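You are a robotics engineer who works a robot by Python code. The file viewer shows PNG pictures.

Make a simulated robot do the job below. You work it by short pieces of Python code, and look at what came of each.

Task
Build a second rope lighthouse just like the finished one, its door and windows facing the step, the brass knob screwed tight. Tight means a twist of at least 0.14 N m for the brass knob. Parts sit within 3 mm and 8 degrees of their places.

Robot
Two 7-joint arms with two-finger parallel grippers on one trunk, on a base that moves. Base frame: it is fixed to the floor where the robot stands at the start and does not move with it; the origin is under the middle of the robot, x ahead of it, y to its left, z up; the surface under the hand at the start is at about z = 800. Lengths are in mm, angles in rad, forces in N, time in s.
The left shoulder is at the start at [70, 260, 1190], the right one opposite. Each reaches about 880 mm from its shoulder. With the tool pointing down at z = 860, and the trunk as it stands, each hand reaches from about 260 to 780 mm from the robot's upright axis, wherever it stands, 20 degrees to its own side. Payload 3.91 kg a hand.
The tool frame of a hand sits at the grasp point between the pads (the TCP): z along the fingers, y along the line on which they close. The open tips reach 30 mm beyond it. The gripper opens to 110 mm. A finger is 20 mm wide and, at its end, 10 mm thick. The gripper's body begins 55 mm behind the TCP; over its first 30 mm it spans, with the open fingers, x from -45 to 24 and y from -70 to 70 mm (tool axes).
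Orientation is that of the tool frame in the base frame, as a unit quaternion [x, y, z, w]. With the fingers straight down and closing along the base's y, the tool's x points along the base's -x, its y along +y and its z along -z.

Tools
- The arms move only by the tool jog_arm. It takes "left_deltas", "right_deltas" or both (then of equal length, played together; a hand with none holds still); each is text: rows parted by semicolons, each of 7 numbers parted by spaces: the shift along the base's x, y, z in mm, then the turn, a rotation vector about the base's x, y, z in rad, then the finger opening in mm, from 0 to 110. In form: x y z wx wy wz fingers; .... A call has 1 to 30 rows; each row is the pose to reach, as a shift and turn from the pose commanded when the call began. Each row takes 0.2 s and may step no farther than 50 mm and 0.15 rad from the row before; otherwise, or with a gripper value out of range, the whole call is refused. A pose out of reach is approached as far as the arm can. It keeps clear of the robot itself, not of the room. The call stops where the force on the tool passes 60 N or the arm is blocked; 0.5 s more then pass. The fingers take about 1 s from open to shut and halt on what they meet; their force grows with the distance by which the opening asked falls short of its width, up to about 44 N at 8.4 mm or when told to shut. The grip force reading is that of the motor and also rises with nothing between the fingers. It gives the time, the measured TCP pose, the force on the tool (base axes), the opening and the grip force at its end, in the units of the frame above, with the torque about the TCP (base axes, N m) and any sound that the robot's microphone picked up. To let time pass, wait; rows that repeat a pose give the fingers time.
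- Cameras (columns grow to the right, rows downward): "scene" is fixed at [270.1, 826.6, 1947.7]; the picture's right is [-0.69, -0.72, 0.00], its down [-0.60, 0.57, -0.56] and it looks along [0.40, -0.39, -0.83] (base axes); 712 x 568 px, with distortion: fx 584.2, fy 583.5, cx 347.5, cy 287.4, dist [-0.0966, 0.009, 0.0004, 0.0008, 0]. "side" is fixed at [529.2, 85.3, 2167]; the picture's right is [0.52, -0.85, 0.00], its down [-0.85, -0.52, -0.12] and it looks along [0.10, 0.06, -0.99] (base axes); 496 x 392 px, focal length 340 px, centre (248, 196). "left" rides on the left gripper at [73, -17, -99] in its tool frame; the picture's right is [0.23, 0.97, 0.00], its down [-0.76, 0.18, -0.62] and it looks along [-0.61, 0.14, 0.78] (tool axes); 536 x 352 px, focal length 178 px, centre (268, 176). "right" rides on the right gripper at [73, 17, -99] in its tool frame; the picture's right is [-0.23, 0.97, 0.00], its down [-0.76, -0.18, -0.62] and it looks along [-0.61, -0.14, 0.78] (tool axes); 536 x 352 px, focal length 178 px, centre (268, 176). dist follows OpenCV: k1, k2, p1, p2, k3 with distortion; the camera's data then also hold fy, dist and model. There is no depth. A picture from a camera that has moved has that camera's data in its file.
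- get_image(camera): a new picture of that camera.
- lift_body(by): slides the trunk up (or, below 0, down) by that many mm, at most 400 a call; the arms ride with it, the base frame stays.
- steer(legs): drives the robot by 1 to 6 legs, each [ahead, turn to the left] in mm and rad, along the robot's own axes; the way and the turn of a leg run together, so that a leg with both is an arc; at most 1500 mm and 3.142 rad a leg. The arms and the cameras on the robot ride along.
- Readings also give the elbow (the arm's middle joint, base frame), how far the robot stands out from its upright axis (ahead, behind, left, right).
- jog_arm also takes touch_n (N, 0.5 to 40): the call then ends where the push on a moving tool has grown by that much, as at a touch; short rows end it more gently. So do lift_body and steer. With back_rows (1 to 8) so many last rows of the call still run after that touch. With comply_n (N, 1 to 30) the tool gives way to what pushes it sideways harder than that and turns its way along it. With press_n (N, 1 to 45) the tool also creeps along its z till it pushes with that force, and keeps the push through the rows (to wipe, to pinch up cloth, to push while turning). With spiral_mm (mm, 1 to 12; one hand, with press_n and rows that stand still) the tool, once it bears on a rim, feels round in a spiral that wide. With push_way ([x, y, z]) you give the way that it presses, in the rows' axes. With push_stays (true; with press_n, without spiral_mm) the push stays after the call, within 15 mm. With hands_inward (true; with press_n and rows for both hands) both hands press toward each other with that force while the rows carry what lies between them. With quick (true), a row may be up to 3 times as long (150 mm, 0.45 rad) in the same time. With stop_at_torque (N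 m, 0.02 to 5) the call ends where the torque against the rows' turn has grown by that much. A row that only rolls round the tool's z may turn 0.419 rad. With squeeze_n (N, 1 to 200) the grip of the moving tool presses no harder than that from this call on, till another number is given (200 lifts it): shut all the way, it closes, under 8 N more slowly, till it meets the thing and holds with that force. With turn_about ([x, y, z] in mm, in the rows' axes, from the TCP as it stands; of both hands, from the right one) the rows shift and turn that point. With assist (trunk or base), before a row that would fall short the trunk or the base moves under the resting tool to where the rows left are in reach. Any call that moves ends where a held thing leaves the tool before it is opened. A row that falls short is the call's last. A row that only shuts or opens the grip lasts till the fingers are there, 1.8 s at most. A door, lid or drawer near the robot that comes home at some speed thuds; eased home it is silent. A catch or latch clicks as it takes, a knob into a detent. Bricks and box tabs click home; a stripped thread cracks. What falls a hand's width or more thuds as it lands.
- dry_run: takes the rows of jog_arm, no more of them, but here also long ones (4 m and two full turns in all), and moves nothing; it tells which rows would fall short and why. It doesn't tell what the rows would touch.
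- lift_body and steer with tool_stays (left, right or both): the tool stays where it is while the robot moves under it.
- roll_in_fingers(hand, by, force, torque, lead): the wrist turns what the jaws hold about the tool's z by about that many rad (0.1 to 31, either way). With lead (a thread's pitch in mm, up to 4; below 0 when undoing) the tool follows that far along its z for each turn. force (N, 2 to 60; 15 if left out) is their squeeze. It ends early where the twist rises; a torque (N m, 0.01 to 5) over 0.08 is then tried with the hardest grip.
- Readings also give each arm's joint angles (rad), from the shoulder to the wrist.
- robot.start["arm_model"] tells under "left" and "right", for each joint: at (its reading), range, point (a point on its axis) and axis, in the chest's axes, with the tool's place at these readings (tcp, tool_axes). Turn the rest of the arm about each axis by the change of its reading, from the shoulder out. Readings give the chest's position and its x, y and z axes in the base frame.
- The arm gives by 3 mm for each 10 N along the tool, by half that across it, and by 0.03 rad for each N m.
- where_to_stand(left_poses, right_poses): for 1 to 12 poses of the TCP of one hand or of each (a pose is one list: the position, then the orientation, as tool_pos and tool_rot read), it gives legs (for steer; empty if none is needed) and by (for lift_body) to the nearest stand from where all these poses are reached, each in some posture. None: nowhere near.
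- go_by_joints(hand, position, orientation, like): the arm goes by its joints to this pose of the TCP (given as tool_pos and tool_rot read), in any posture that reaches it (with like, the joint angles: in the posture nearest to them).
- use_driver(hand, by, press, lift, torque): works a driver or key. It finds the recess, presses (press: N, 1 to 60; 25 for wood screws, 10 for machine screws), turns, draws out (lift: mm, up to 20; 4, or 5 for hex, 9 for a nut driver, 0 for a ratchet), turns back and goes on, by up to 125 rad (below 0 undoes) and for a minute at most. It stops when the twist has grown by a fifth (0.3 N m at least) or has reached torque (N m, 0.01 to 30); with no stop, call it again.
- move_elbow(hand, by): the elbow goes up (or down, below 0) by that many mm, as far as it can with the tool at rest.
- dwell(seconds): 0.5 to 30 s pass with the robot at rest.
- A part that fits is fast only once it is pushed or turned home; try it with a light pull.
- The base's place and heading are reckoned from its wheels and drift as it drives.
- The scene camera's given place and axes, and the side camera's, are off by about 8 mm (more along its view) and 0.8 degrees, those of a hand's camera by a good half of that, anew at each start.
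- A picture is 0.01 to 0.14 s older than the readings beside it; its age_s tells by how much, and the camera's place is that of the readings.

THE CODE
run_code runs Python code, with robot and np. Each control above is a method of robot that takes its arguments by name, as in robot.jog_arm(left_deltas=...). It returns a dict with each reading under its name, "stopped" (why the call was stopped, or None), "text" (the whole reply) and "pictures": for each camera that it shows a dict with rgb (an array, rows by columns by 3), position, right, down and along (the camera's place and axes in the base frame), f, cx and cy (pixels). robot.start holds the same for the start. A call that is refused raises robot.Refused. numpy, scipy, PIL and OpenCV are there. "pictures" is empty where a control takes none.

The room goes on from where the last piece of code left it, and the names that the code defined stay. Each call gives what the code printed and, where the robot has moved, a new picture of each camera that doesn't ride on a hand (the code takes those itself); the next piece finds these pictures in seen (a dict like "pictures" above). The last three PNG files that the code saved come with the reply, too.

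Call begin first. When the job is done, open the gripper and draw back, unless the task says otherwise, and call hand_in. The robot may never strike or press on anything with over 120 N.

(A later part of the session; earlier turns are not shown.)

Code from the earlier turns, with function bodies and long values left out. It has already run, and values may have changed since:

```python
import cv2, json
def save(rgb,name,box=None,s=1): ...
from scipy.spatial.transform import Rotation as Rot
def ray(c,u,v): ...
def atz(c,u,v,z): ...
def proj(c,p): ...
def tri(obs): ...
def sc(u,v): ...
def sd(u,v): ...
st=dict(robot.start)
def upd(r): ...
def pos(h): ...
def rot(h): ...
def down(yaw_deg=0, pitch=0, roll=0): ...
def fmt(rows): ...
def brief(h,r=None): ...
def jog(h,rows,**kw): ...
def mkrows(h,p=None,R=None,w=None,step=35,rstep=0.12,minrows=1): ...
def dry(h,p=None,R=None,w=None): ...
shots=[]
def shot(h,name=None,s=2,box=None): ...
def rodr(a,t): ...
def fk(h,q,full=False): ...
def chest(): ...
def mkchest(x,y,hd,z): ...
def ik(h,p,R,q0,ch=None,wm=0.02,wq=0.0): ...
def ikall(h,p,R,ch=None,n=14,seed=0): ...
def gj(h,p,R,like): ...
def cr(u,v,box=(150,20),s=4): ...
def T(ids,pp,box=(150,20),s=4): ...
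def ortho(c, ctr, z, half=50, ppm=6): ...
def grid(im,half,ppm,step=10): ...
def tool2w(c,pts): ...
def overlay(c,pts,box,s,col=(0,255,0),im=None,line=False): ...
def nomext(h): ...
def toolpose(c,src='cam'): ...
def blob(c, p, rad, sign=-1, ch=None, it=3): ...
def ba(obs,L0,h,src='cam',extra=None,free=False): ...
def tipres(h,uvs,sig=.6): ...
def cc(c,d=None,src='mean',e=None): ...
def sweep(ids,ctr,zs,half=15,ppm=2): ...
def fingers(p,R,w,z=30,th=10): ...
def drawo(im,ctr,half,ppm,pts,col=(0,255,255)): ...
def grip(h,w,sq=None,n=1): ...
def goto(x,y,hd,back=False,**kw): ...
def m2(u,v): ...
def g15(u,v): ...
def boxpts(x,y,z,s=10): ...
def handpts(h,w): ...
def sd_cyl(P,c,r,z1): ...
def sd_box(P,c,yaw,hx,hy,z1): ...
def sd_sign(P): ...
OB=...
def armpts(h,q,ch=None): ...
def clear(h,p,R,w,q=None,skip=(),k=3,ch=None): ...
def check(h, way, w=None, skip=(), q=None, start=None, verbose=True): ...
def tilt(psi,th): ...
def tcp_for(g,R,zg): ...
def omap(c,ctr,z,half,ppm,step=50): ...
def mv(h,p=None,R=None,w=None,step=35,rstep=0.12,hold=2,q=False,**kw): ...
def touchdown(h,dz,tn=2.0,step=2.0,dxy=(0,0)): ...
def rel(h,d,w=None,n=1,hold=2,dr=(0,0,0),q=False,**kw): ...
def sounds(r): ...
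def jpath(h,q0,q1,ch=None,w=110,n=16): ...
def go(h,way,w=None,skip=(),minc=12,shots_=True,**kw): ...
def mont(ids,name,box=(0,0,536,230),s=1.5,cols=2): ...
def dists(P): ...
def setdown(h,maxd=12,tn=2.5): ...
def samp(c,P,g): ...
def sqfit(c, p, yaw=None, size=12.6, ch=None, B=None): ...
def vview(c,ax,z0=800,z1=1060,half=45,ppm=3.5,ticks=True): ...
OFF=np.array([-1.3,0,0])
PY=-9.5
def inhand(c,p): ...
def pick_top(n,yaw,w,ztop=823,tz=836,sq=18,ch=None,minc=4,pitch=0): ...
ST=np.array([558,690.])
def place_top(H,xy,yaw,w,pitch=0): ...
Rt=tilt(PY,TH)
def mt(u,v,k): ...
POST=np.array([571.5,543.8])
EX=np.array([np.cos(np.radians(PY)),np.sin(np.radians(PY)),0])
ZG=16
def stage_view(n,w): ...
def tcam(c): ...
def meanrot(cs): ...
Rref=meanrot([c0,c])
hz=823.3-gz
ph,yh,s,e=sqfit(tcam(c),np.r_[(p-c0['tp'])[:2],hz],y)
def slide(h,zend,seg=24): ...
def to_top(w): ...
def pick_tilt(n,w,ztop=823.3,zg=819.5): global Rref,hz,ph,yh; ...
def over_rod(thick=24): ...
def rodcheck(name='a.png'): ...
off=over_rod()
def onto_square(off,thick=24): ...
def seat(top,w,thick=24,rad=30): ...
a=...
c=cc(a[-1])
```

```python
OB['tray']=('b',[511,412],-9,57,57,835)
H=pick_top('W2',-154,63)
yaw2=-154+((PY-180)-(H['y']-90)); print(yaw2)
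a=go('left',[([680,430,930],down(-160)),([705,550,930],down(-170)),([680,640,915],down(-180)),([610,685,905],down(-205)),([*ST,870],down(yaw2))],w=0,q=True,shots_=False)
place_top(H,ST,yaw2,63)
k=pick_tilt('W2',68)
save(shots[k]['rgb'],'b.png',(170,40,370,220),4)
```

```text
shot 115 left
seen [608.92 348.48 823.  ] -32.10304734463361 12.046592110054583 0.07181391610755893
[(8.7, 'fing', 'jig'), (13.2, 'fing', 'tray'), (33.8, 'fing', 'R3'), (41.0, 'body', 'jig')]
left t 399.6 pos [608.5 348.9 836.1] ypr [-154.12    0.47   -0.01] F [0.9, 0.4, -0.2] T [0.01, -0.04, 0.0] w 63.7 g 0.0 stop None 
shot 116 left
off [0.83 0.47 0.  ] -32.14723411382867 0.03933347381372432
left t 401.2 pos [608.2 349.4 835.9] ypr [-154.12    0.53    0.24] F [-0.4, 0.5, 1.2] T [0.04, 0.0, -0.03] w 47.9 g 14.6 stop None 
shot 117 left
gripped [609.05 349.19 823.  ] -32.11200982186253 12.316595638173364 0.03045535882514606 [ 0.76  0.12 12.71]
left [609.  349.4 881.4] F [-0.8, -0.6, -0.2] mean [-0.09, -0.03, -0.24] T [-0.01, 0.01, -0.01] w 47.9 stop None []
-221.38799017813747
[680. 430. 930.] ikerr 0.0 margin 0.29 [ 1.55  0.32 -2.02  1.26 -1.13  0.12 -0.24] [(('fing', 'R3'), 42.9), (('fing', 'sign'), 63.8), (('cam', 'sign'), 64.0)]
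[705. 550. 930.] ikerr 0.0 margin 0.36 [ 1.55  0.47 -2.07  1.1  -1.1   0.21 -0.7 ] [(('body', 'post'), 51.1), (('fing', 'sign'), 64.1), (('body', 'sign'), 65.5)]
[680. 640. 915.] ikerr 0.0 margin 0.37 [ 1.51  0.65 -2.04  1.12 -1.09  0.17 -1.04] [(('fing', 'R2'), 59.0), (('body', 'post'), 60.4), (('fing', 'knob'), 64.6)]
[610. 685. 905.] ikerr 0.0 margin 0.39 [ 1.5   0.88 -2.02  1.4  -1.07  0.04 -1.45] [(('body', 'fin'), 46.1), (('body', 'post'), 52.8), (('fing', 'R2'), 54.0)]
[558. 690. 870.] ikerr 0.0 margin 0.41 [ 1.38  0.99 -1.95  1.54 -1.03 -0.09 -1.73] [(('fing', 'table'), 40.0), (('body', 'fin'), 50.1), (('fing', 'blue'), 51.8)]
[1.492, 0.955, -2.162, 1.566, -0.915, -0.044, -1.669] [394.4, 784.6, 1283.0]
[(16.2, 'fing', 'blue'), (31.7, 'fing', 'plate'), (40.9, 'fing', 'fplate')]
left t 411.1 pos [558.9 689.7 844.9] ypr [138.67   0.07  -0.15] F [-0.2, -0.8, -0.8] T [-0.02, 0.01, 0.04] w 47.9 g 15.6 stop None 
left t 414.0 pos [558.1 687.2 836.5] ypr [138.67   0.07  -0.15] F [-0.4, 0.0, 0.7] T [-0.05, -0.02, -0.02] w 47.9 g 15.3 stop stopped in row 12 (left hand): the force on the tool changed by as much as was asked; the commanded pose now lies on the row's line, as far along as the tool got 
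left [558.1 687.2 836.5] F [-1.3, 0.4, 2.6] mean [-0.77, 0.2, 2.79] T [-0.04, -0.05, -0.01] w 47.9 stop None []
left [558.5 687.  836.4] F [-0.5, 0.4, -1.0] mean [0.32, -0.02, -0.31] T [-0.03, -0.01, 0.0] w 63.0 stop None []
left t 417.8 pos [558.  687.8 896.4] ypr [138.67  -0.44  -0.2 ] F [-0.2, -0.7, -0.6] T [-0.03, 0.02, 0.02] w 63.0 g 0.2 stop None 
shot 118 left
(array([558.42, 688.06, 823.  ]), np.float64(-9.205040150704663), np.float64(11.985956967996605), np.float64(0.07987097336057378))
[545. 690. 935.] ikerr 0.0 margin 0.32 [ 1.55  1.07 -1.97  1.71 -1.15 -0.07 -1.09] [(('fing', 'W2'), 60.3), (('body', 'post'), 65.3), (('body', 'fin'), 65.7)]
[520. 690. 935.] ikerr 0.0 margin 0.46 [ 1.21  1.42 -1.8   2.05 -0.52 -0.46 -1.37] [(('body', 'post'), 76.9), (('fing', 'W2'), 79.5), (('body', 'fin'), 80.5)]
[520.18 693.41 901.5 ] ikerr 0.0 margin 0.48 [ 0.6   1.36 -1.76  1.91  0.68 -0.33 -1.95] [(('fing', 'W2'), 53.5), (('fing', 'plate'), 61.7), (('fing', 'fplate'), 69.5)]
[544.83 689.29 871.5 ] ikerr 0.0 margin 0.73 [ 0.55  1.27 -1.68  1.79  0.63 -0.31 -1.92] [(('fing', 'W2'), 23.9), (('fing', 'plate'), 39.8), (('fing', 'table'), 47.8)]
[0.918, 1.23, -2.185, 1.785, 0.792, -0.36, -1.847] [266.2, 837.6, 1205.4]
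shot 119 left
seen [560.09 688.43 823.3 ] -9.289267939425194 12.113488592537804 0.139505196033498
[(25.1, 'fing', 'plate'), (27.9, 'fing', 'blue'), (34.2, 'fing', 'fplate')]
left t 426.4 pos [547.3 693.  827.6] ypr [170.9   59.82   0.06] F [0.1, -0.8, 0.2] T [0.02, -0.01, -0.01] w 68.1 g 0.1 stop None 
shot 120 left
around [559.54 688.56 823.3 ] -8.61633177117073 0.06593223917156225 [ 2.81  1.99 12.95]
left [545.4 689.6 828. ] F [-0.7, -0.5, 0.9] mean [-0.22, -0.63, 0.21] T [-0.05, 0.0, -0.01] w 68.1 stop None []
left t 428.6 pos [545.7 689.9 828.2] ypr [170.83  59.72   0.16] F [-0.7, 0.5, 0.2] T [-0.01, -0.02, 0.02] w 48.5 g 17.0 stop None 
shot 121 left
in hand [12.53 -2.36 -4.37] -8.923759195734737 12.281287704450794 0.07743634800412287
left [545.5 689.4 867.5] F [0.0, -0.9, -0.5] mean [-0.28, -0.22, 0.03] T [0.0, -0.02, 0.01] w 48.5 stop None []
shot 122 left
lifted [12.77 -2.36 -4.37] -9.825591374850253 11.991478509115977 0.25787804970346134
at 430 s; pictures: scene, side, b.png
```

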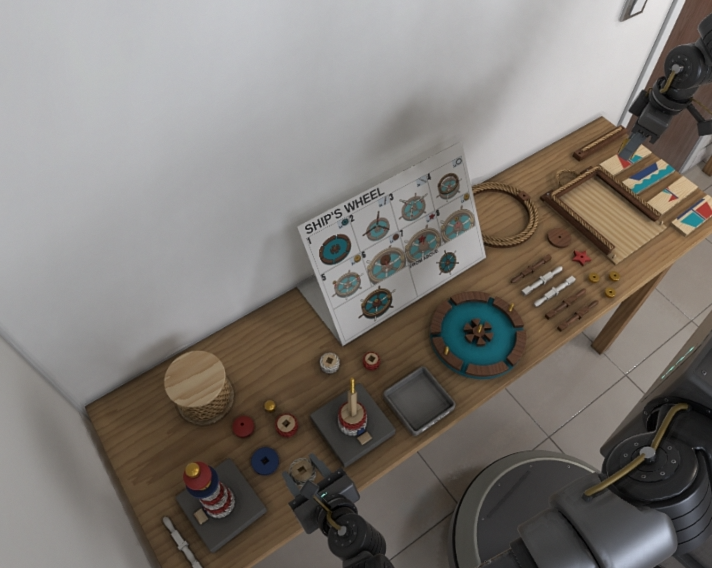

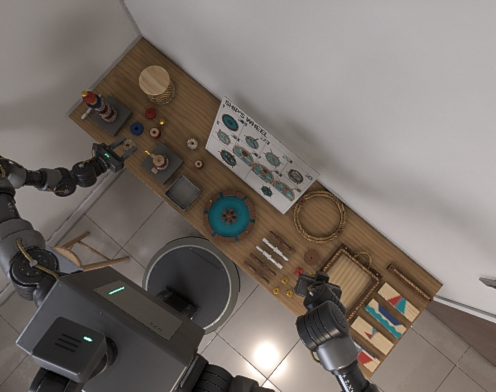

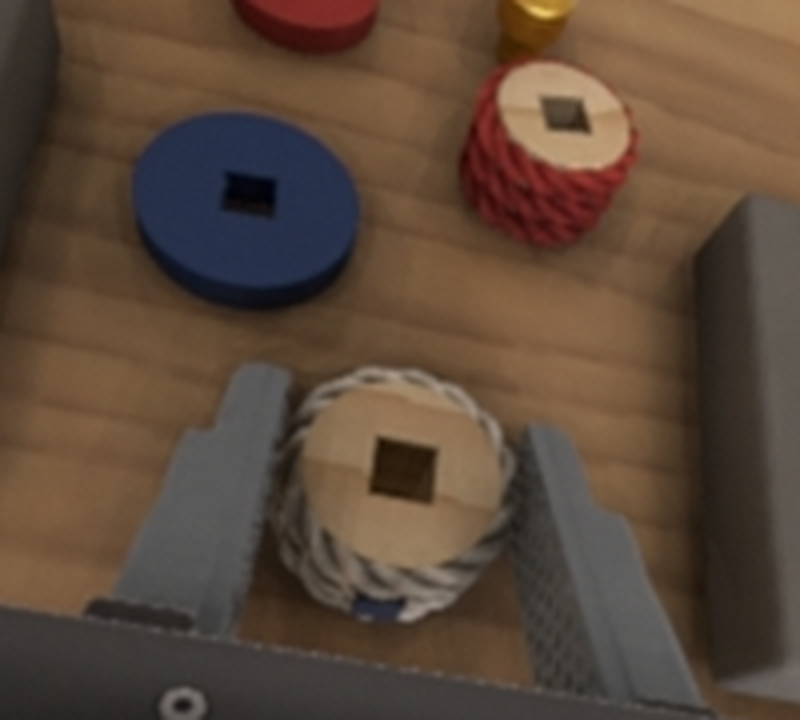

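```python
off=over_rod()
```

```text
[ 545.5  689.4 1000. ] ikerr 0.0 margin 0.38 [ 0.76  1.53 -1.6   2.14  0.34 -0.45 -1.84] [(('fing', 'table'), 76.8), (('fing', 'blue'), 80.6), (('fing', 'plate'), 84.6)]
[ 558.97  606.16 1072.67] ikerr 0.0 margin 0.13 [ 0.85  1.47 -1.36  2.38 -0.03 -0.79 -1.64] [(('fing', 'post'), 43.1), (('body', 'post'), 82.2), (('arm', 'lwall'), 113.1)]
[ 558.97  546.16 1071.67] ikerr 0.0 margin 0.06 [ 0.84  1.3  -1.32  2.46 -0.1  -1.03 -1.62] [(('fing', 'post'), 13.9), (('body', 'post'), 76.5), (('wrist', 'post'), 109.6)]
[1.302, 1.283, -1.944, 2.45, 0.204, -1.026, -1.726] [283.0, 842.1, 1266.5]
shot 123 left
off [-0.93 -0.66]
left [ 558.8  546.  1065.1] F [0.4, -0.4, 0.3] mean [0.44, -0.05, -0.1] T [-0.01, 0.0, -0.05] w 48.5 stop None []
left t 437.5 pos [ 558.9  546.7 1045.2] ypr [171.02  59.56   0.02] F [-0.2, 0.3, 0.0] T [-0.01, 0.01, 0.01] w 48.5 g 17.2 stop None 
left t 439.7 pos [ 559.3  545.9 1012.7] ypr [171.02  59.56   0.02] F [0.2, -0.3, 0.1] T [0.01, 0.01, -0.01] w 48.5 g 17.3 stop None 
shot 124 left
rod tip off [-0.16  0.28] tp [ 559.41  546.04 1011.1 ]
at 441 s; pictures: scene, side, a.png
```

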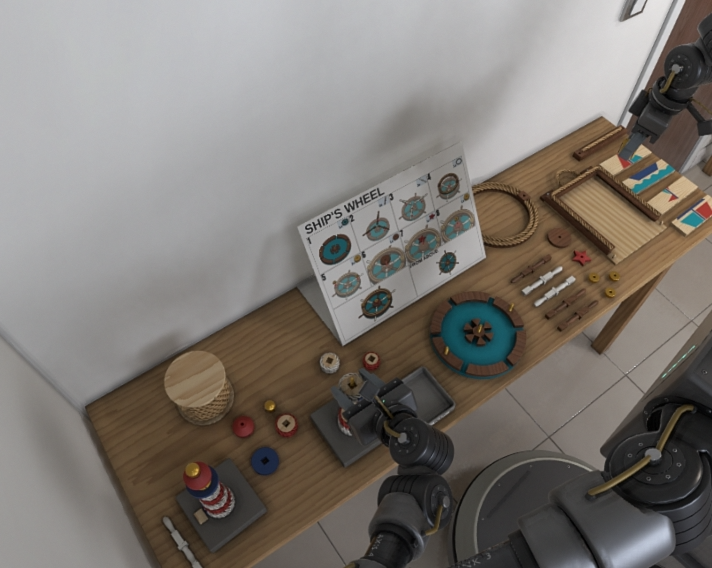

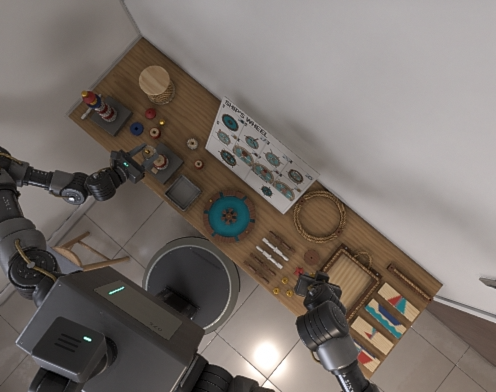

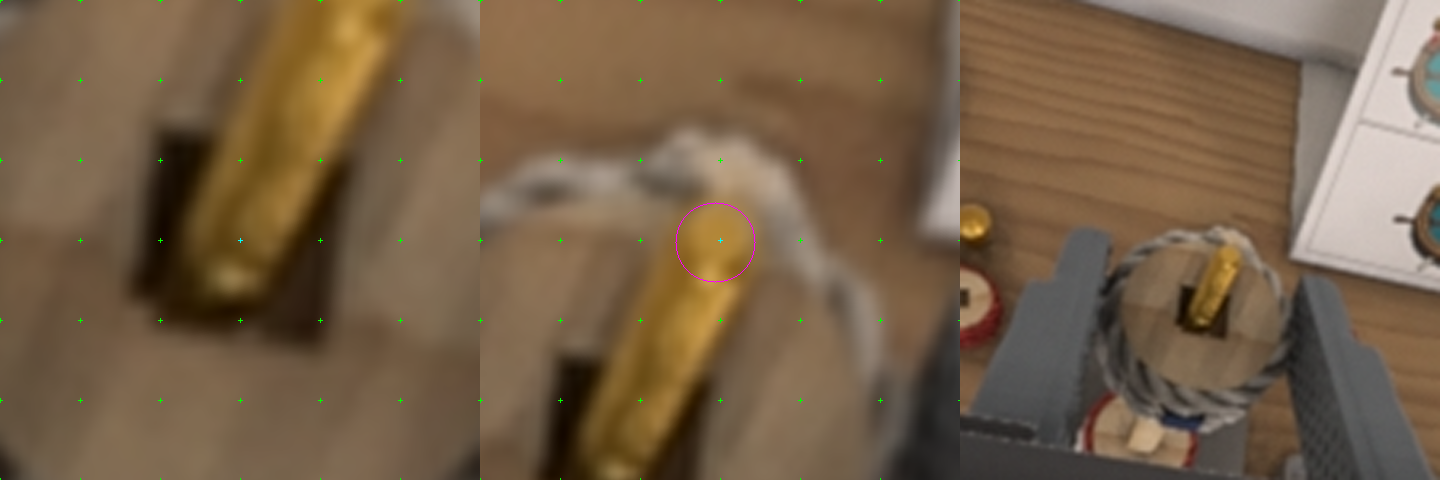

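```python
if onto_square(off): seat(874.5,68)
```

```text
left [ 558.1  546.6 1009.4] F [0.5, -1.0, 0.2] mean [-0.1, -0.14, 0.03] T [0.0, 0.0, -0.01] w 48.5 stop None []
left t 445.3 pos [560.  545.2 991.7] ypr [171.1   59.56  -0.07] F [0.6, -0.8, 0.1] T [0.0, 0.0, 0.03] w 48.5 g 16.9 stop None 
left [559.5 545.9 967.5] F [0.2, 0.7, 0.0] mean [-0.62, -0.17, -0.28] T [-0.01, 0.04, 0.0] w 48.5 stop None []
left [559.6 547.1 944.6] F [1.1, 0.9, 0.0] mean [0.42, 1.08, 0.18] T [0.04, 0.0, -0.01] w 48.5 stop None []
left [557.7 546.5 920.7] F [1.0, -1.5, 0.5] mean [1.41, 0.31, 0.24] T [0.0, -0.01, -0.03] w 48.5 stop None []
left [557.8 546.6 920.4] F [0.5, -0.9, -0.3] mean [0.62, -0.14, -0.26] T [0.01, 0.01, -0.01] w 48.5 stop None []
left [558.9 546.7 910.9] F [0.3, 0.2, 0.3] mean [-0.21, 0.11, -0.49] T [-0.04, 0.01, 0.0] w 48.5 stop None []
left t 456.1 pos [559.2 547.3 902.6] ypr [171.12  59.67   0.2 ] F [0.0, -0.1, -0.6] T [0.01, 0.03, 0.02] w 48.5 g 16.8 stop stopped in row 10 (left hand): the force on the tool changed by as much as was asked; the commanded pose now lies on the row's line, as far along as the tool got 
left [559.2 547.3 902.6] F [0.4, -0.3, 0.8] mean [-0.21, -0.21, 0.31] T [-0.01, -0.02, 0.0] w 48.5 stop None []
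left [559.3 547.3 902.6] F [-0.4, 0.3, 3.1] mean [0.14, 0.18, 2.81] T [0.04, -0.02, 0.0] w 48.5 stop None []
seat: underside at 874.2255497442455 expected 874.5
left [558.8 545.4 901.1] F [-0.1, 0.4, -0.4] mean [-0.11, -0.08, -0.03] T [0.02, 0.01, -0.04] w 68.2 stop None []
left [558.9 545.4 924.2] F [0.2, 0.3, -0.4] mean [0.28, 0.05, 0.14] T [-0.01, 0.02, -0.01] w 68.2 stop None []
left [505. 556. 938.] F [0.4, -0.7, -0.2] mean [-0.5, 0.21, 0.26] T [0.03, 0.02, 0.01] w 68.2 stop None []
shot 125 left
at 462 s; pictures: scene, side, a.png
```

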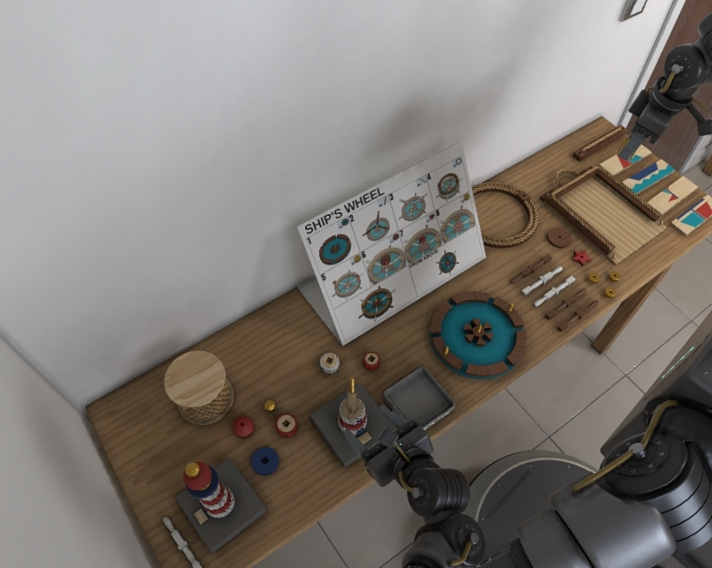

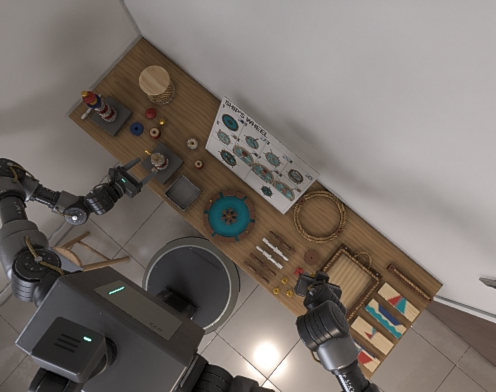

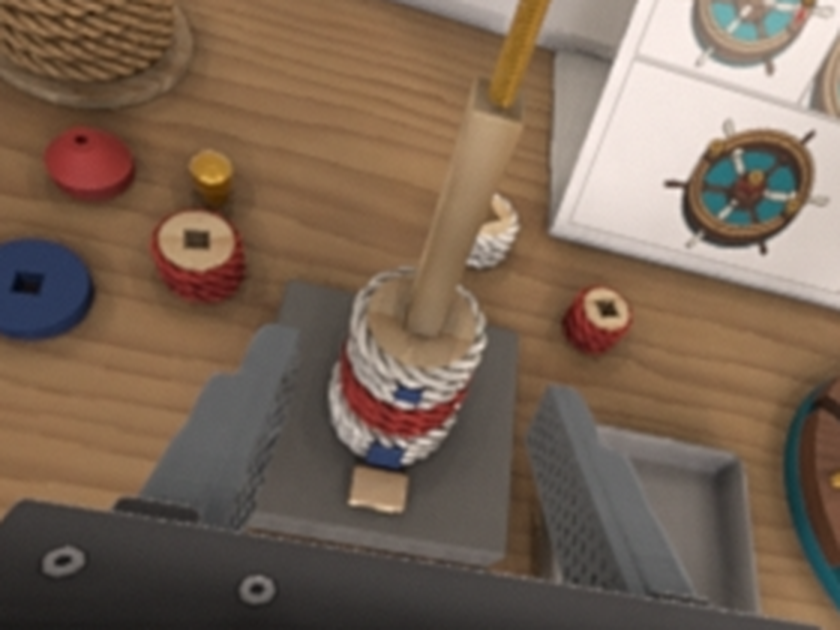

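```python
to_top(60)
def bestyaw(n,w,yaws,tz=836):
    res=sorted([(clear('left',np.r_[np.array(OB[n][1])+OFF[:2],tz],down(y),w,skip=(n,'table'),k=2),y) for y in yaws],key=lambda x:-x[0][0][0]); print(res[:5]); return res[0][1]
yaw=bestyaw('R2',59,range(-250,-100,5))
a=go('left',[([661,641,895],down(yaw))],w=59,q=True)
H=pick_top('R2',yaw,59)
yaw2=min([yaw+(PY-H['y'])+90*k for k in range(-3,4)],key=lambda y:abs(y+205)); print(yaw2)
a=go('left',[([610,680,895],down((yaw+yaw2)/2)),([*ST,870],down(yaw2))],w=0,q=True,shots_=False)
place_top(H,ST,yaw2,59)
k=pick_tilt('R2',64)
save(shots[k]['rgb'],'b.png',(170,40,370,220),4)
off=over_rod()
```

```text
[495. 690. 938.] ikerr 0.0 margin 0.28 [ 0.43  1.46 -1.58  2.07  0.67 -0.36 -2.01] [(('fing', 'stack'), 28.7), (('fing', 'post'), 34.8), (('fing', 'plate'), 88.2)]
[525. 690. 960.] ikerr 0.1 margin 0.39 [ 0.84  1.44 -1.27  2.08 -0.71 -0.46 -1.33] [(('fing', 'stack'), 86.6), (('body', 'post'), 91.9), (('fing', 'post'), 95.1)]
[560. 690. 950.] ikerr 0.0 margin 0.14 [ 1.39  1.06 -1.66  1.65 -1.33 -0.11 -1.14] [(('body', 'fin'), 58.9), (('body', 'post'), 64.0), (('fing', 'stack'), 78.2)]
left t 463.3 pos [494.8 687.5 938.3] ypr [170.45  59.66  -0.06] F [-0.8, -1.0, 0.4] T [-0.02, -0.02, -0.03] w 60.4 g 0.1 stop None 
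left t 464.9 pos [525.1 691.7 960.9] ypr [170.47  30.35  -0.09] F [0.2, -0.7, -0.5] T [-0.02, -0.01, 0.02] w 60.4 g 0.0 stop None 
left t 466.8 pos [560.9 689.4 951.2] ypr [170.48   0.01   0.11] F [0.4, -0.1, 0.7] T [0.02, 0.01, -0.01] w 60.4 g 0.0 stop None 
[1.457, 1.061, -1.752, 1.663, -1.297, -0.08, -1.127] [367.3, 800.7, 1283.9]
[([(15.1, 'fing', 'blue'), (16.9, 'fing', 'knob')], -135), ([(14.3, 'fing', 'blue'), (24.3, 'fing', 'plate')], -160), ([(14.2, 'fing', 'blue'), (20.8, 'fing', 'plate')], -165), ([(13.8, 'fing', 'blue'), (20.4, 'fing', 'knob')], -140), ([(13.5, 'fing', 'blue'), (17.4, 'fing', 'plate')], -170)]
[661. 641. 895.] ikerr 0.0 margin 0.24 [ 1.42  0.71 -1.89  1.17 -1.14  0.05 -0.27] [(('body', 'post'), 36.0), (('fing', 'R2'), 39.5), (('fing', 'knob'), 46.4)]
shot 126 left
[1.316, 0.717, -1.651, 1.122, -1.267, -0.068, -0.368] [452.4, 708.1, 1234.1]
shot 127 left
seen [662.33 641.37 823.  ] 5.118878656770703 11.93733916553968 0.07709639192220057
[(15.2, 'fing', 'blue'), (16.2, 'fing', 'knob'), (38.8, 'fing', 'plate'), (44.0, 'cam', 'spool')]
left t 472.0 pos [662.  638.3 836.4] ypr [-134.61    0.02    0.26] F [-0.4, -0.2, -0.3] T [0.02, 0.0, 0.02] w 59.5 g 0.1 stop None 
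shot 128 left
off [0.   2.23 0.  ] 5.2363461129851325 0.04516032337145468
left [662.8 641.7 836.1] F [-0.7, 0.1, -0.4] mean [0.18, 0.33, 0.07] T [0.0, -0.02, -0.01] w 59.5 stop None []
left t 474.3 pos [662.3 641.9 835.8] ypr [-134.61    0.02    0.26] F [0.0, -0.9, 0.6] T [0.01, -0.02, 0.01] w 44.3 g 15.8 stop None 
shot 129 left
gripped [662.41 641.   823.  ] 5.320249185777152 12.3165282418842 0.035287148747883135 [-0.4   0.05 12.88]
left [663.2 641.5 882.1] F [0.2, -0.5, 0.1] mean [0.06, -0.15, 0.2] T [-0.02, -0.02, -0.01] w 44.3 stop None []
-239.82024918577716
[610. 680. 895.] ikerr 0.0 margin 0.30 [ 1.42  0.88 -1.93  1.37 -1.09 -0.   -1.17] [(('body', 'post'), 45.3), (('fing', 'plate'), 51.3), (('fing', 'blue'), 51.9)]
[558. 690. 870.] ikerr 0.0 margin 0.39 [ 1.36  0.99 -1.93  1.53 -1.03 -0.1  -2.06] [(('fing', 'table'), 40.0), (('fing', 'blue'), 48.0), (('body', 'fin'), 48.8)]
[1.398, 0.986, -1.977, 1.548, -1.018, -0.086, -2.039] [385.4, 786.9, 1261.4]
[(15.7, 'fing', 'blue'), (41.8, 'fing', 'plate'), (50.4, 'body', 'fin')]
left t 481.6 pos [557.3 689.5 845.7] ypr [120.41  -0.06  -0.1 ] F [0.2, -0.2, -0.5] T [-0.04, 0.0, -0.01] w 44.3 g 15.9 stop None 
left t 484.3 pos [558.4 688.3 837. ] ypr [120.41  -0.06  -0.1 ] F [-1.0, 0.5, 0.1] T [-0.03, 0.05, 0.0] w 44.3 g 15.6 stop stopped in row 11 (left hand): the force on the tool changed by as much as was asked; the commanded pose now lies on the row's line, as far along as the tool got 
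left [558.6 688.2 837. ] F [-0.2, 0.5, 0.2] mean [-0.33, -0.34, 0.22] T [-0.02, 0.02, 0.0] w 44.3 stop None []
left [558.4 688.3 836.9] F [0.7, -1.1, 2.6] mean [0.58, -0.51, 2.48] T [-0.05, 0.06, 0.05] w 44.3 stop None []
left [558.4 688.9 834.7] F [-0.8, 0.3, -0.7] mean [-0.11, -0.17, -0.2] T [0.04, -0.02, 0.0] w 59.3 stop None []
left t 488.8 pos [557.7 688.9 896.1] ypr [120.41   0.04  -0.16] F [-0.4, 0.7, 0.0] T [-0.01, 0.03, 0.03] w 59.3 g 0.1 stop None 
shot 130 left
(array([556.98, 688.54, 823.  ]), np.float64(-9.855556873684932), np.float64(11.970064406996313), np.float64(0.06346462523794531))
[545. 690. 935.] ikerr 0.0 margin 0.28 [ 1.52  1.07 -1.92  1.71 -1.18 -0.08 -1.09] [(('fing', 'R2'), 50.3), (('body', 'fin'), 56.7), (('fing', 'plate'), 63.6)]
[520. 690. 935.] ikerr 0.0 margin 0.45 [ 1.19  1.43 -1.77  2.06 -0.54 -0.47 -1.37] [(('fing', 'stack'), 76.4), (('body', 'post'), 76.9), (('fing', 'R2'), 79.3)]
[520.08 695.31 901.5 ] ikerr 0.1 margin 0.48 [ 0.59  1.37 -1.75  1.92  0.67 -0.33 -1.95] [(('fing', 'R2'), 53.6), (('fing', 'plate'), 63.9), (('fing', 'fplate'), 69.6)]
[544.73 691.19 871.5 ] ikerr 0.0 margin 0.72 [ 0.54  1.27 -1.66  1.79  0.62 -0.31 -1.92] [(('fing', 'R2'), 23.9), (('fing', 'plate'), 43.1), (('fing', 'table'), 47.8)]
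[0.789, 1.241, -2.011, 1.773, 0.733, -0.34, -1.864] [250.2, 835.7, 1203.1]
shot 131 left
seen [558.96 688.2  823.3 ] -9.534050370231581 12.115254500144587 0.11676043247441124
[(26.7, 'fing', 'plate'), (28.9, 'fing', 'blue'), (36.7, 'fing', 'fplate')]
left t 497.8 pos [544.6 691.1 830.7] ypr [170.27  59.55  -0.15] F [-0.6, 0.2, -0.9] T [0.02, 0.0, -0.02] w 64.3 g 0.0 stop None 
shot 132 left
around [558.73 688.05 823.3 ] -9.295385424594933 0.08363125860362418 [ 1.93  0.56 16.09]
left t 499.6 pos [545.1 691.3 830.9] ypr [170.45  59.66  -0.06] F [0.8, 0.2, 0.3] T [-0.01, 0.0, -0.01] w 44.2 g 21.5 stop None 
shot 133 left
in hand [14.57 -2.84 -6.59] -9.612223957519593 12.401829685456894 0.07227599883248861
left [542.8 691.4 869.7] F [-0.8, -0.3, 0.6] mean [0.13, 0.14, 0.52] T [0.04, -0.02, 0.01] w 44.2 stop None []
shot 134 left
lifted [14.84 -2.87 -6.59] -10.94540706344985 12.072236295022698 0.295434969488896
[ 542.8  691.4 1000. ] ikerr 0.0 margin 0.39 [ 0.68  1.53 -1.54  2.12  0.36 -0.43 -1.85] [(('fing', 'table'), 78.5), (('fing', 'blue'), 83.1), (('fing', 'plate'), 86.7)]
[ 556.93  606.64 1074.89] ikerr 0.0 margin 0.13 [ 0.78  1.47 -1.32  2.38 -0.   -0.78 -1.67] [(('fing', 'post'), 44.1), (('body', 'post'), 85.4), (('arm', 'lwall'), 113.9)]
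[ 556.93  546.64 1073.89] ikerr 0.0 margin 0.06 [ 0.78  1.3  -1.28  2.45 -0.07 -1.01 -1.66] [(('fing', 'post'), 16.1), (('body', 'post'), 79.5), (('wrist', 'post'), 112.7)]
[1.147, 1.295, -1.763, 2.456, 0.152, -1.023, -1.733] [273.3, 845.7, 1260.4]
shot 135 left
off [-1.97  2.04]
left [ 554.8  546.1 1068. ] F [-0.4, 0.2, 0.6] mean [0.13, 0.54, -0.29] T [0.0, -0.01, 0.03] w 44.2 stop None []
left t 508.6 pos [ 555.9  546.5 1047.8] ypr [170.76  59.67   0.25] F [-0.1, -0.5, 0.0] T [0.01, -0.01, 0.01] w 44.2 g 21.0 stop None 
left t 510.8 pos [ 555.7  547.1 1014.5] ypr [170.77  59.74   0.52] F [-0.5, -0.5, -0.3] T [0.07, -0.01, 0.04] w 44.2 g 21.8 stop None 
shot 136 left
rod tip off [1.72 0.22] tp [ 555.58  546.69 1014.46]
at 512 s; pictures: scene, side, b.png, a.png
```

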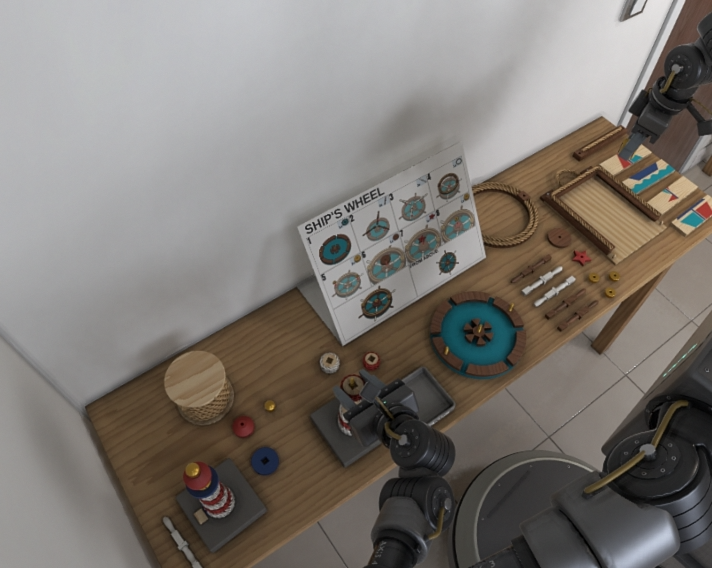

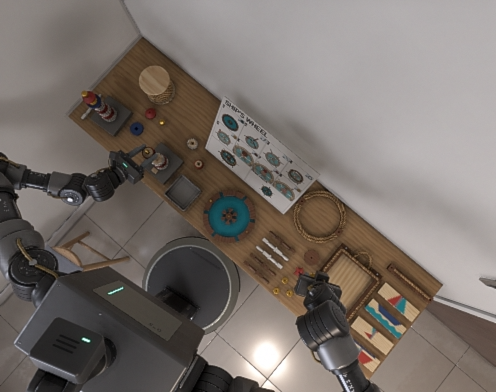

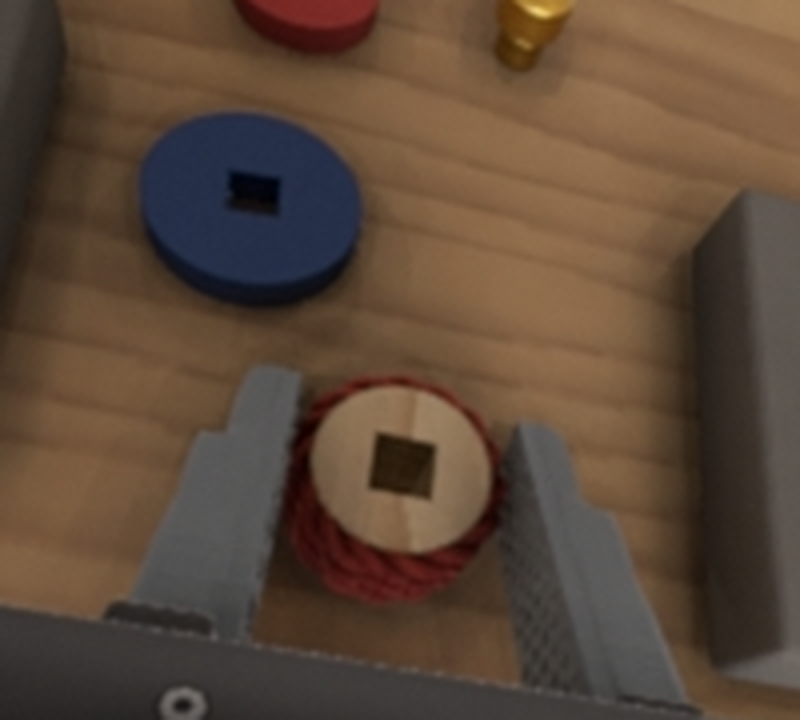

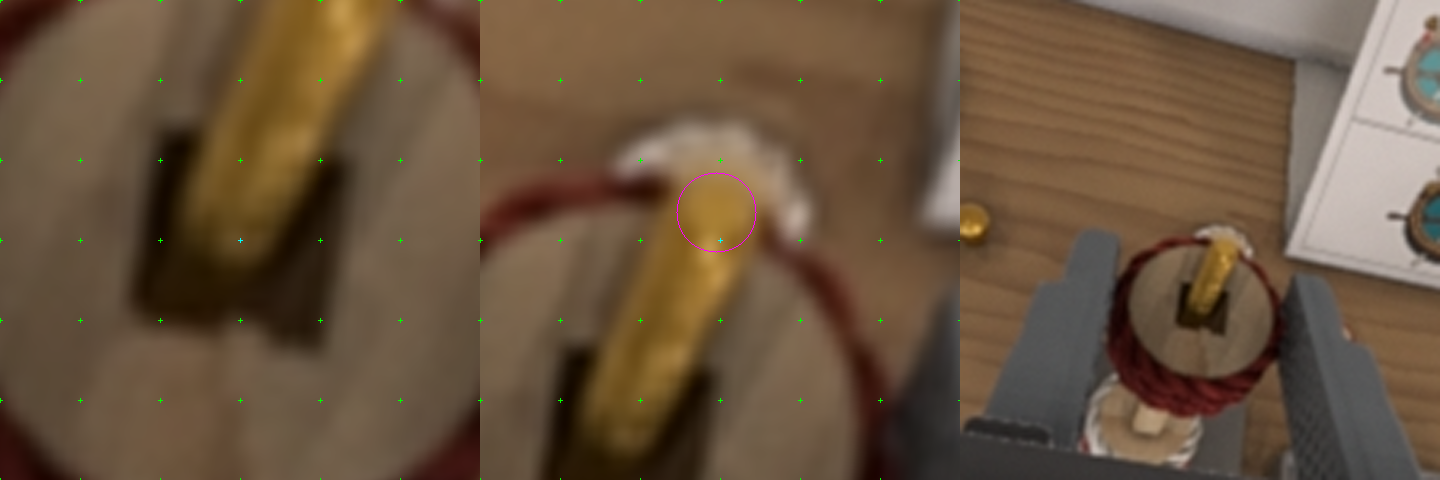

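```python
rel('left',[1.9,0.2,0],hold=3)
off=rodcheck('b.png')
if np.linalg.norm(off)<.9 and onto_square(off*.5): seat(898.5,64)
```

```text
left [ 556.8  546.7 1014. ] F [0.5, 0.6, 0.1] mean [0.29, 0.35, -0.14] T [0.01, 0.01, 0.01] w 44.2 stop None []
shot 137 left
rod tip off [-0.47  0.16] tp [ 557.81  547.11 1013.86]
left [ 557.   547.2 1012.8] F [0.1, -0.1, -1.2] mean [-0.13, -0.23, 0.07] T [0.01, 0.0, 0.02] w 44.2 stop None []
left t 518.2 pos [556.8 546.  994.1] ypr [170.96  59.68   0.37] F [0.5, 1.4, -0.7] T [-0.03, 0.01, 0.01] w 44.2 g 20.9 stop None 
left [556.4 547.  970.7] F [0.4, 0.7, -0.8] mean [0.07, 0.32, -0.37] T [0.0, 0.0, -0.01] w 44.2 stop None []
left [557.1 547.  944.8] F [2.0, -0.6, 0.0] mean [1.94, -0.42, 0.4] T [-0.01, -0.03, 0.05] w 44.2 stop None []
left [557.2 547.  945. ] F [0.6, -0.4, 0.0] mean [0.28, -0.17, -0.4] T [0.01, 0.0, 0.01] w 44.2 stop None []
left [557.2 546.6 937.9] F [0.2, -0.1, -0.3] mean [0.0, -0.39, -0.33] T [-0.02, 0.01, 0.02] w 44.2 stop None []
left t 527.5 pos [557.2 546.9 929. ] ypr [170.86  59.74   0.44] F [0.2, -0.3, 0.5] T [0.05, -0.02, -0.02] w 44.2 g 21.3 stop stopped in row 13 (left hand): the force on the tool changed by as much as was asked; the commanded pose now lies on the row's line, as far along as the tool got 
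left [557.3 546.8 929.1] F [-0.1, 0.0, 1.1] mean [-0.02, 0.36, 0.63] T [0.0, 0.0, -0.02] w 44.2 stop None []
left [557.2 546.8 929. ] F [0.2, 0.7, 2.4] mean [-0.17, 0.61, 2.59] T [0.08, -0.04, 0.0] w 44.2 stop None []
seat: underside at 898.4087288108193 expected 898.5
left [558.  547.2 927.8] F [-0.3, -0.3, 0.2] mean [0.06, 0.32, 0.01] T [0.02, -0.02, 0.01] w 64.0 stop None []
left [557.3 546.  950.1] F [-0.5, -0.3, 0.0] mean [0.12, 0.5, -0.03] T [0.02, 0.05, 0.0] w 64.0 stop None []
left [503.7 556.4 964.1] F [0.0, 0.0, -0.2] mean [-0.75, 0.26, -0.08] T [0.01, -0.01, -0.03] w 64.0 stop None []
shot 138 left
at 533 s; pictures: scene, side, b.png, a.png
```

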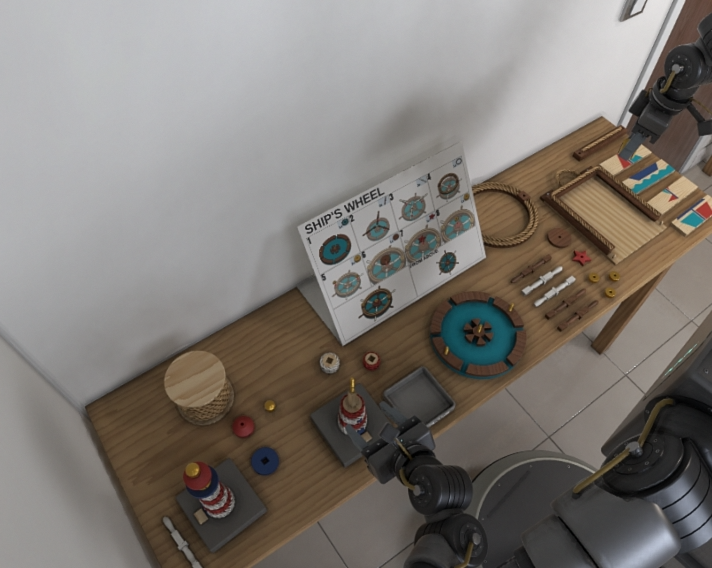

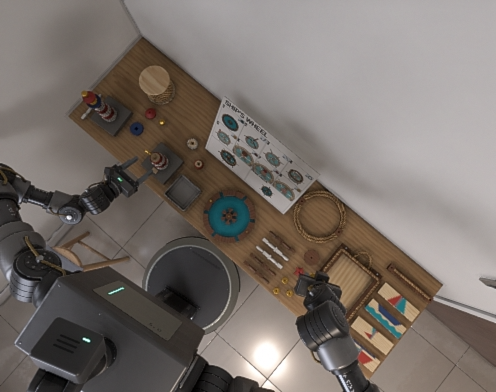

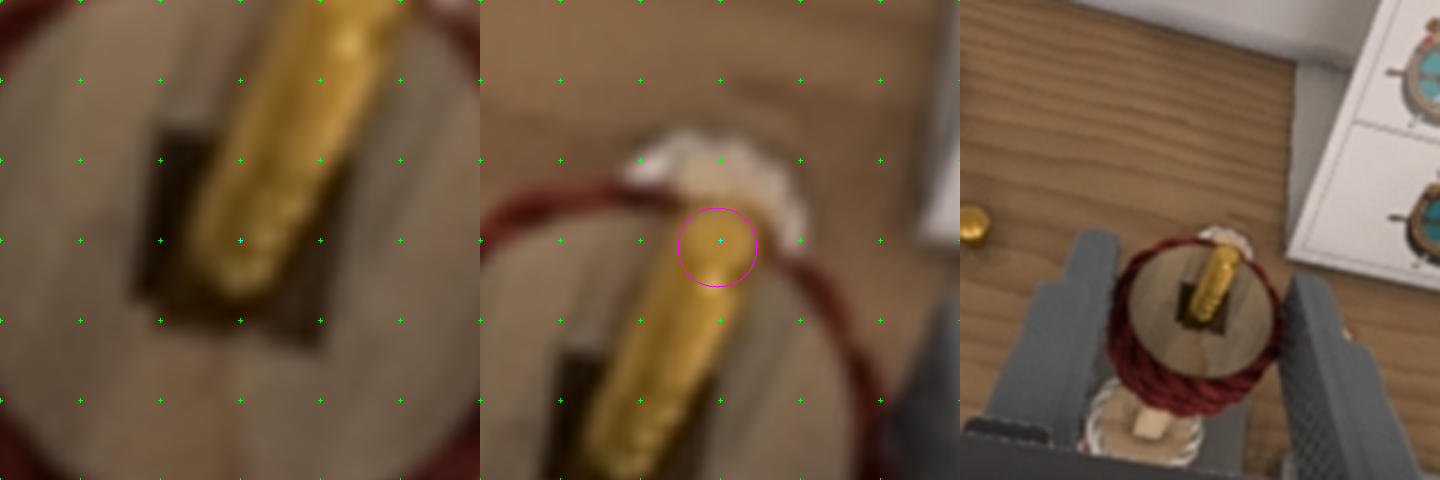

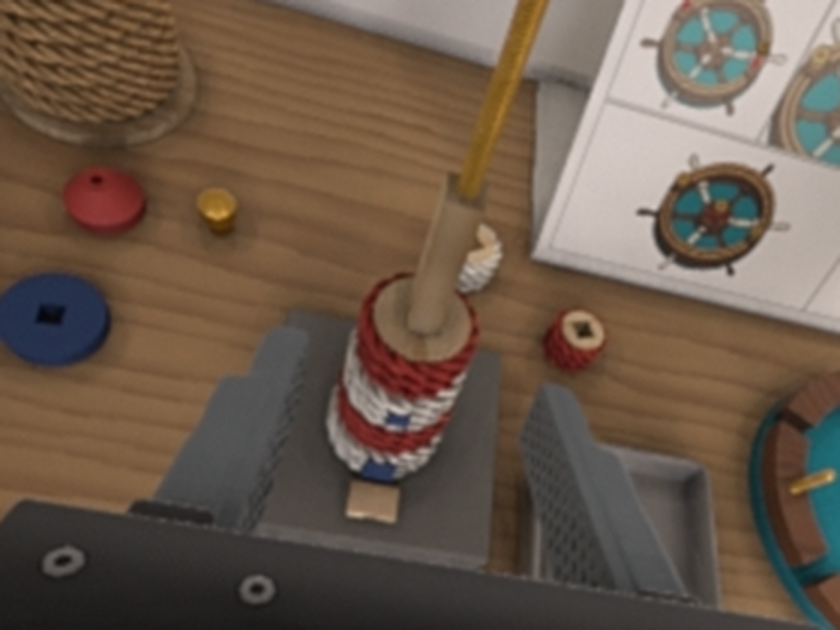

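```python
to_top(56)
yaw=bestyaw('W3',56,range(-195,-130,5))
a=go('left',[([670,640,930],down(-180)),([703,485,895],down(yaw))],w=56,q=True)
save(np.hstack([grid(ortho(cc(i),[704,485],815,30,7),30,7) for i in (a[-1],46,43)]),'a.png')
```

```text
[495.  690.  964.1] ikerr 0.0 margin 0.21 [ 0.4   1.51 -1.51  2.13  0.63 -0.38 -2.  ] [(('fing', 'stack'), 30.9), (('fing', 'post'), 36.0), (('body', 'post'), 102.2)]
[525. 690. 960.] ikerr 0.1 margin 0.36 [ 0.8   1.43 -1.22  2.08 -0.72 -0.46 -1.34] [(('fing', 'stack'), 80.4), (('body', 'post'), 91.9), (('body', 'fin'), 95.9)]
[560. 690. 950.] ikerr 0.0 margin 0.13 [ 1.38  1.06 -1.64  1.64 -1.34 -0.11 -1.15] [(('body', 'fin'), 58.9), (('body', 'post'), 64.0), (('fing', 'stack'), 71.0)]
left t 534.7 pos [494.8 688.2 965.3] ypr [170.62  59.82   0.03] F [-0.2, 0.6, -0.8] T [-0.02, 0.01, 0.0] w 55.9 g 0.1 stop None 
left t 536.4 pos [524.5 690.7 960. ] ypr [170.55  30.04   0.2 ] F [0.6, 0.0, 0.8] T [-0.04, -0.01, 0.01] w 55.9 g 0.0 stop None 
left t 538.2 pos [559.9 690.7 950.5] ypr [170.36   0.25   0.21] F [0.2, -0.1, 0.5] T [0.02, 0.01, 0.0] w 55.9 g 0.1 stop None 
[1.361, 1.068, -1.604, 1.651, -1.358, -0.115, -1.152] [360.1, 803.0, 1271.4]
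[([(17.0, 'fing', 'sign'), (24.7, 'fing', 'R3')], -195), ([(14.5, 'fing', 'sign'), (27.2, 'fing', 'R3')], -190), ([(12.6, 'fing', 'sign'), (30.1, 'fing', 'R3')], -185), ([(11.5, 'fing', 'sign'), (28.1, 'body', 'sign')], -180), ([(11.5, 'fing', 'sign'), (23.1, 'body', 'sign')], -175)]
[670. 640. 930.] ikerr 0.0 margin 0.20 [ 1.52  0.7  -1.97  1.2  -1.15  0.12 -1.02] [(('body', 'post'), 38.1), (('fing', 'stack'), 51.5), (('body', 'fin'), 62.8)]
[703. 485. 895.] ikerr 0.0 margin 0.33 [ 1.46  0.35 -2.    1.05 -1.11  0.14 -1.07] [(('cam', 'sign'), 36.3), (('fing', 'W3'), 39.6), (('fing', 'sign'), 42.9)]
shot 139 left
shot 140 left
[1.386, 0.353, -1.826, 0.963, -1.213, 0.035, -1.171] [512.1, 585.9, 1241.2]
at 541 s; pictures: scene, side, a.png
```

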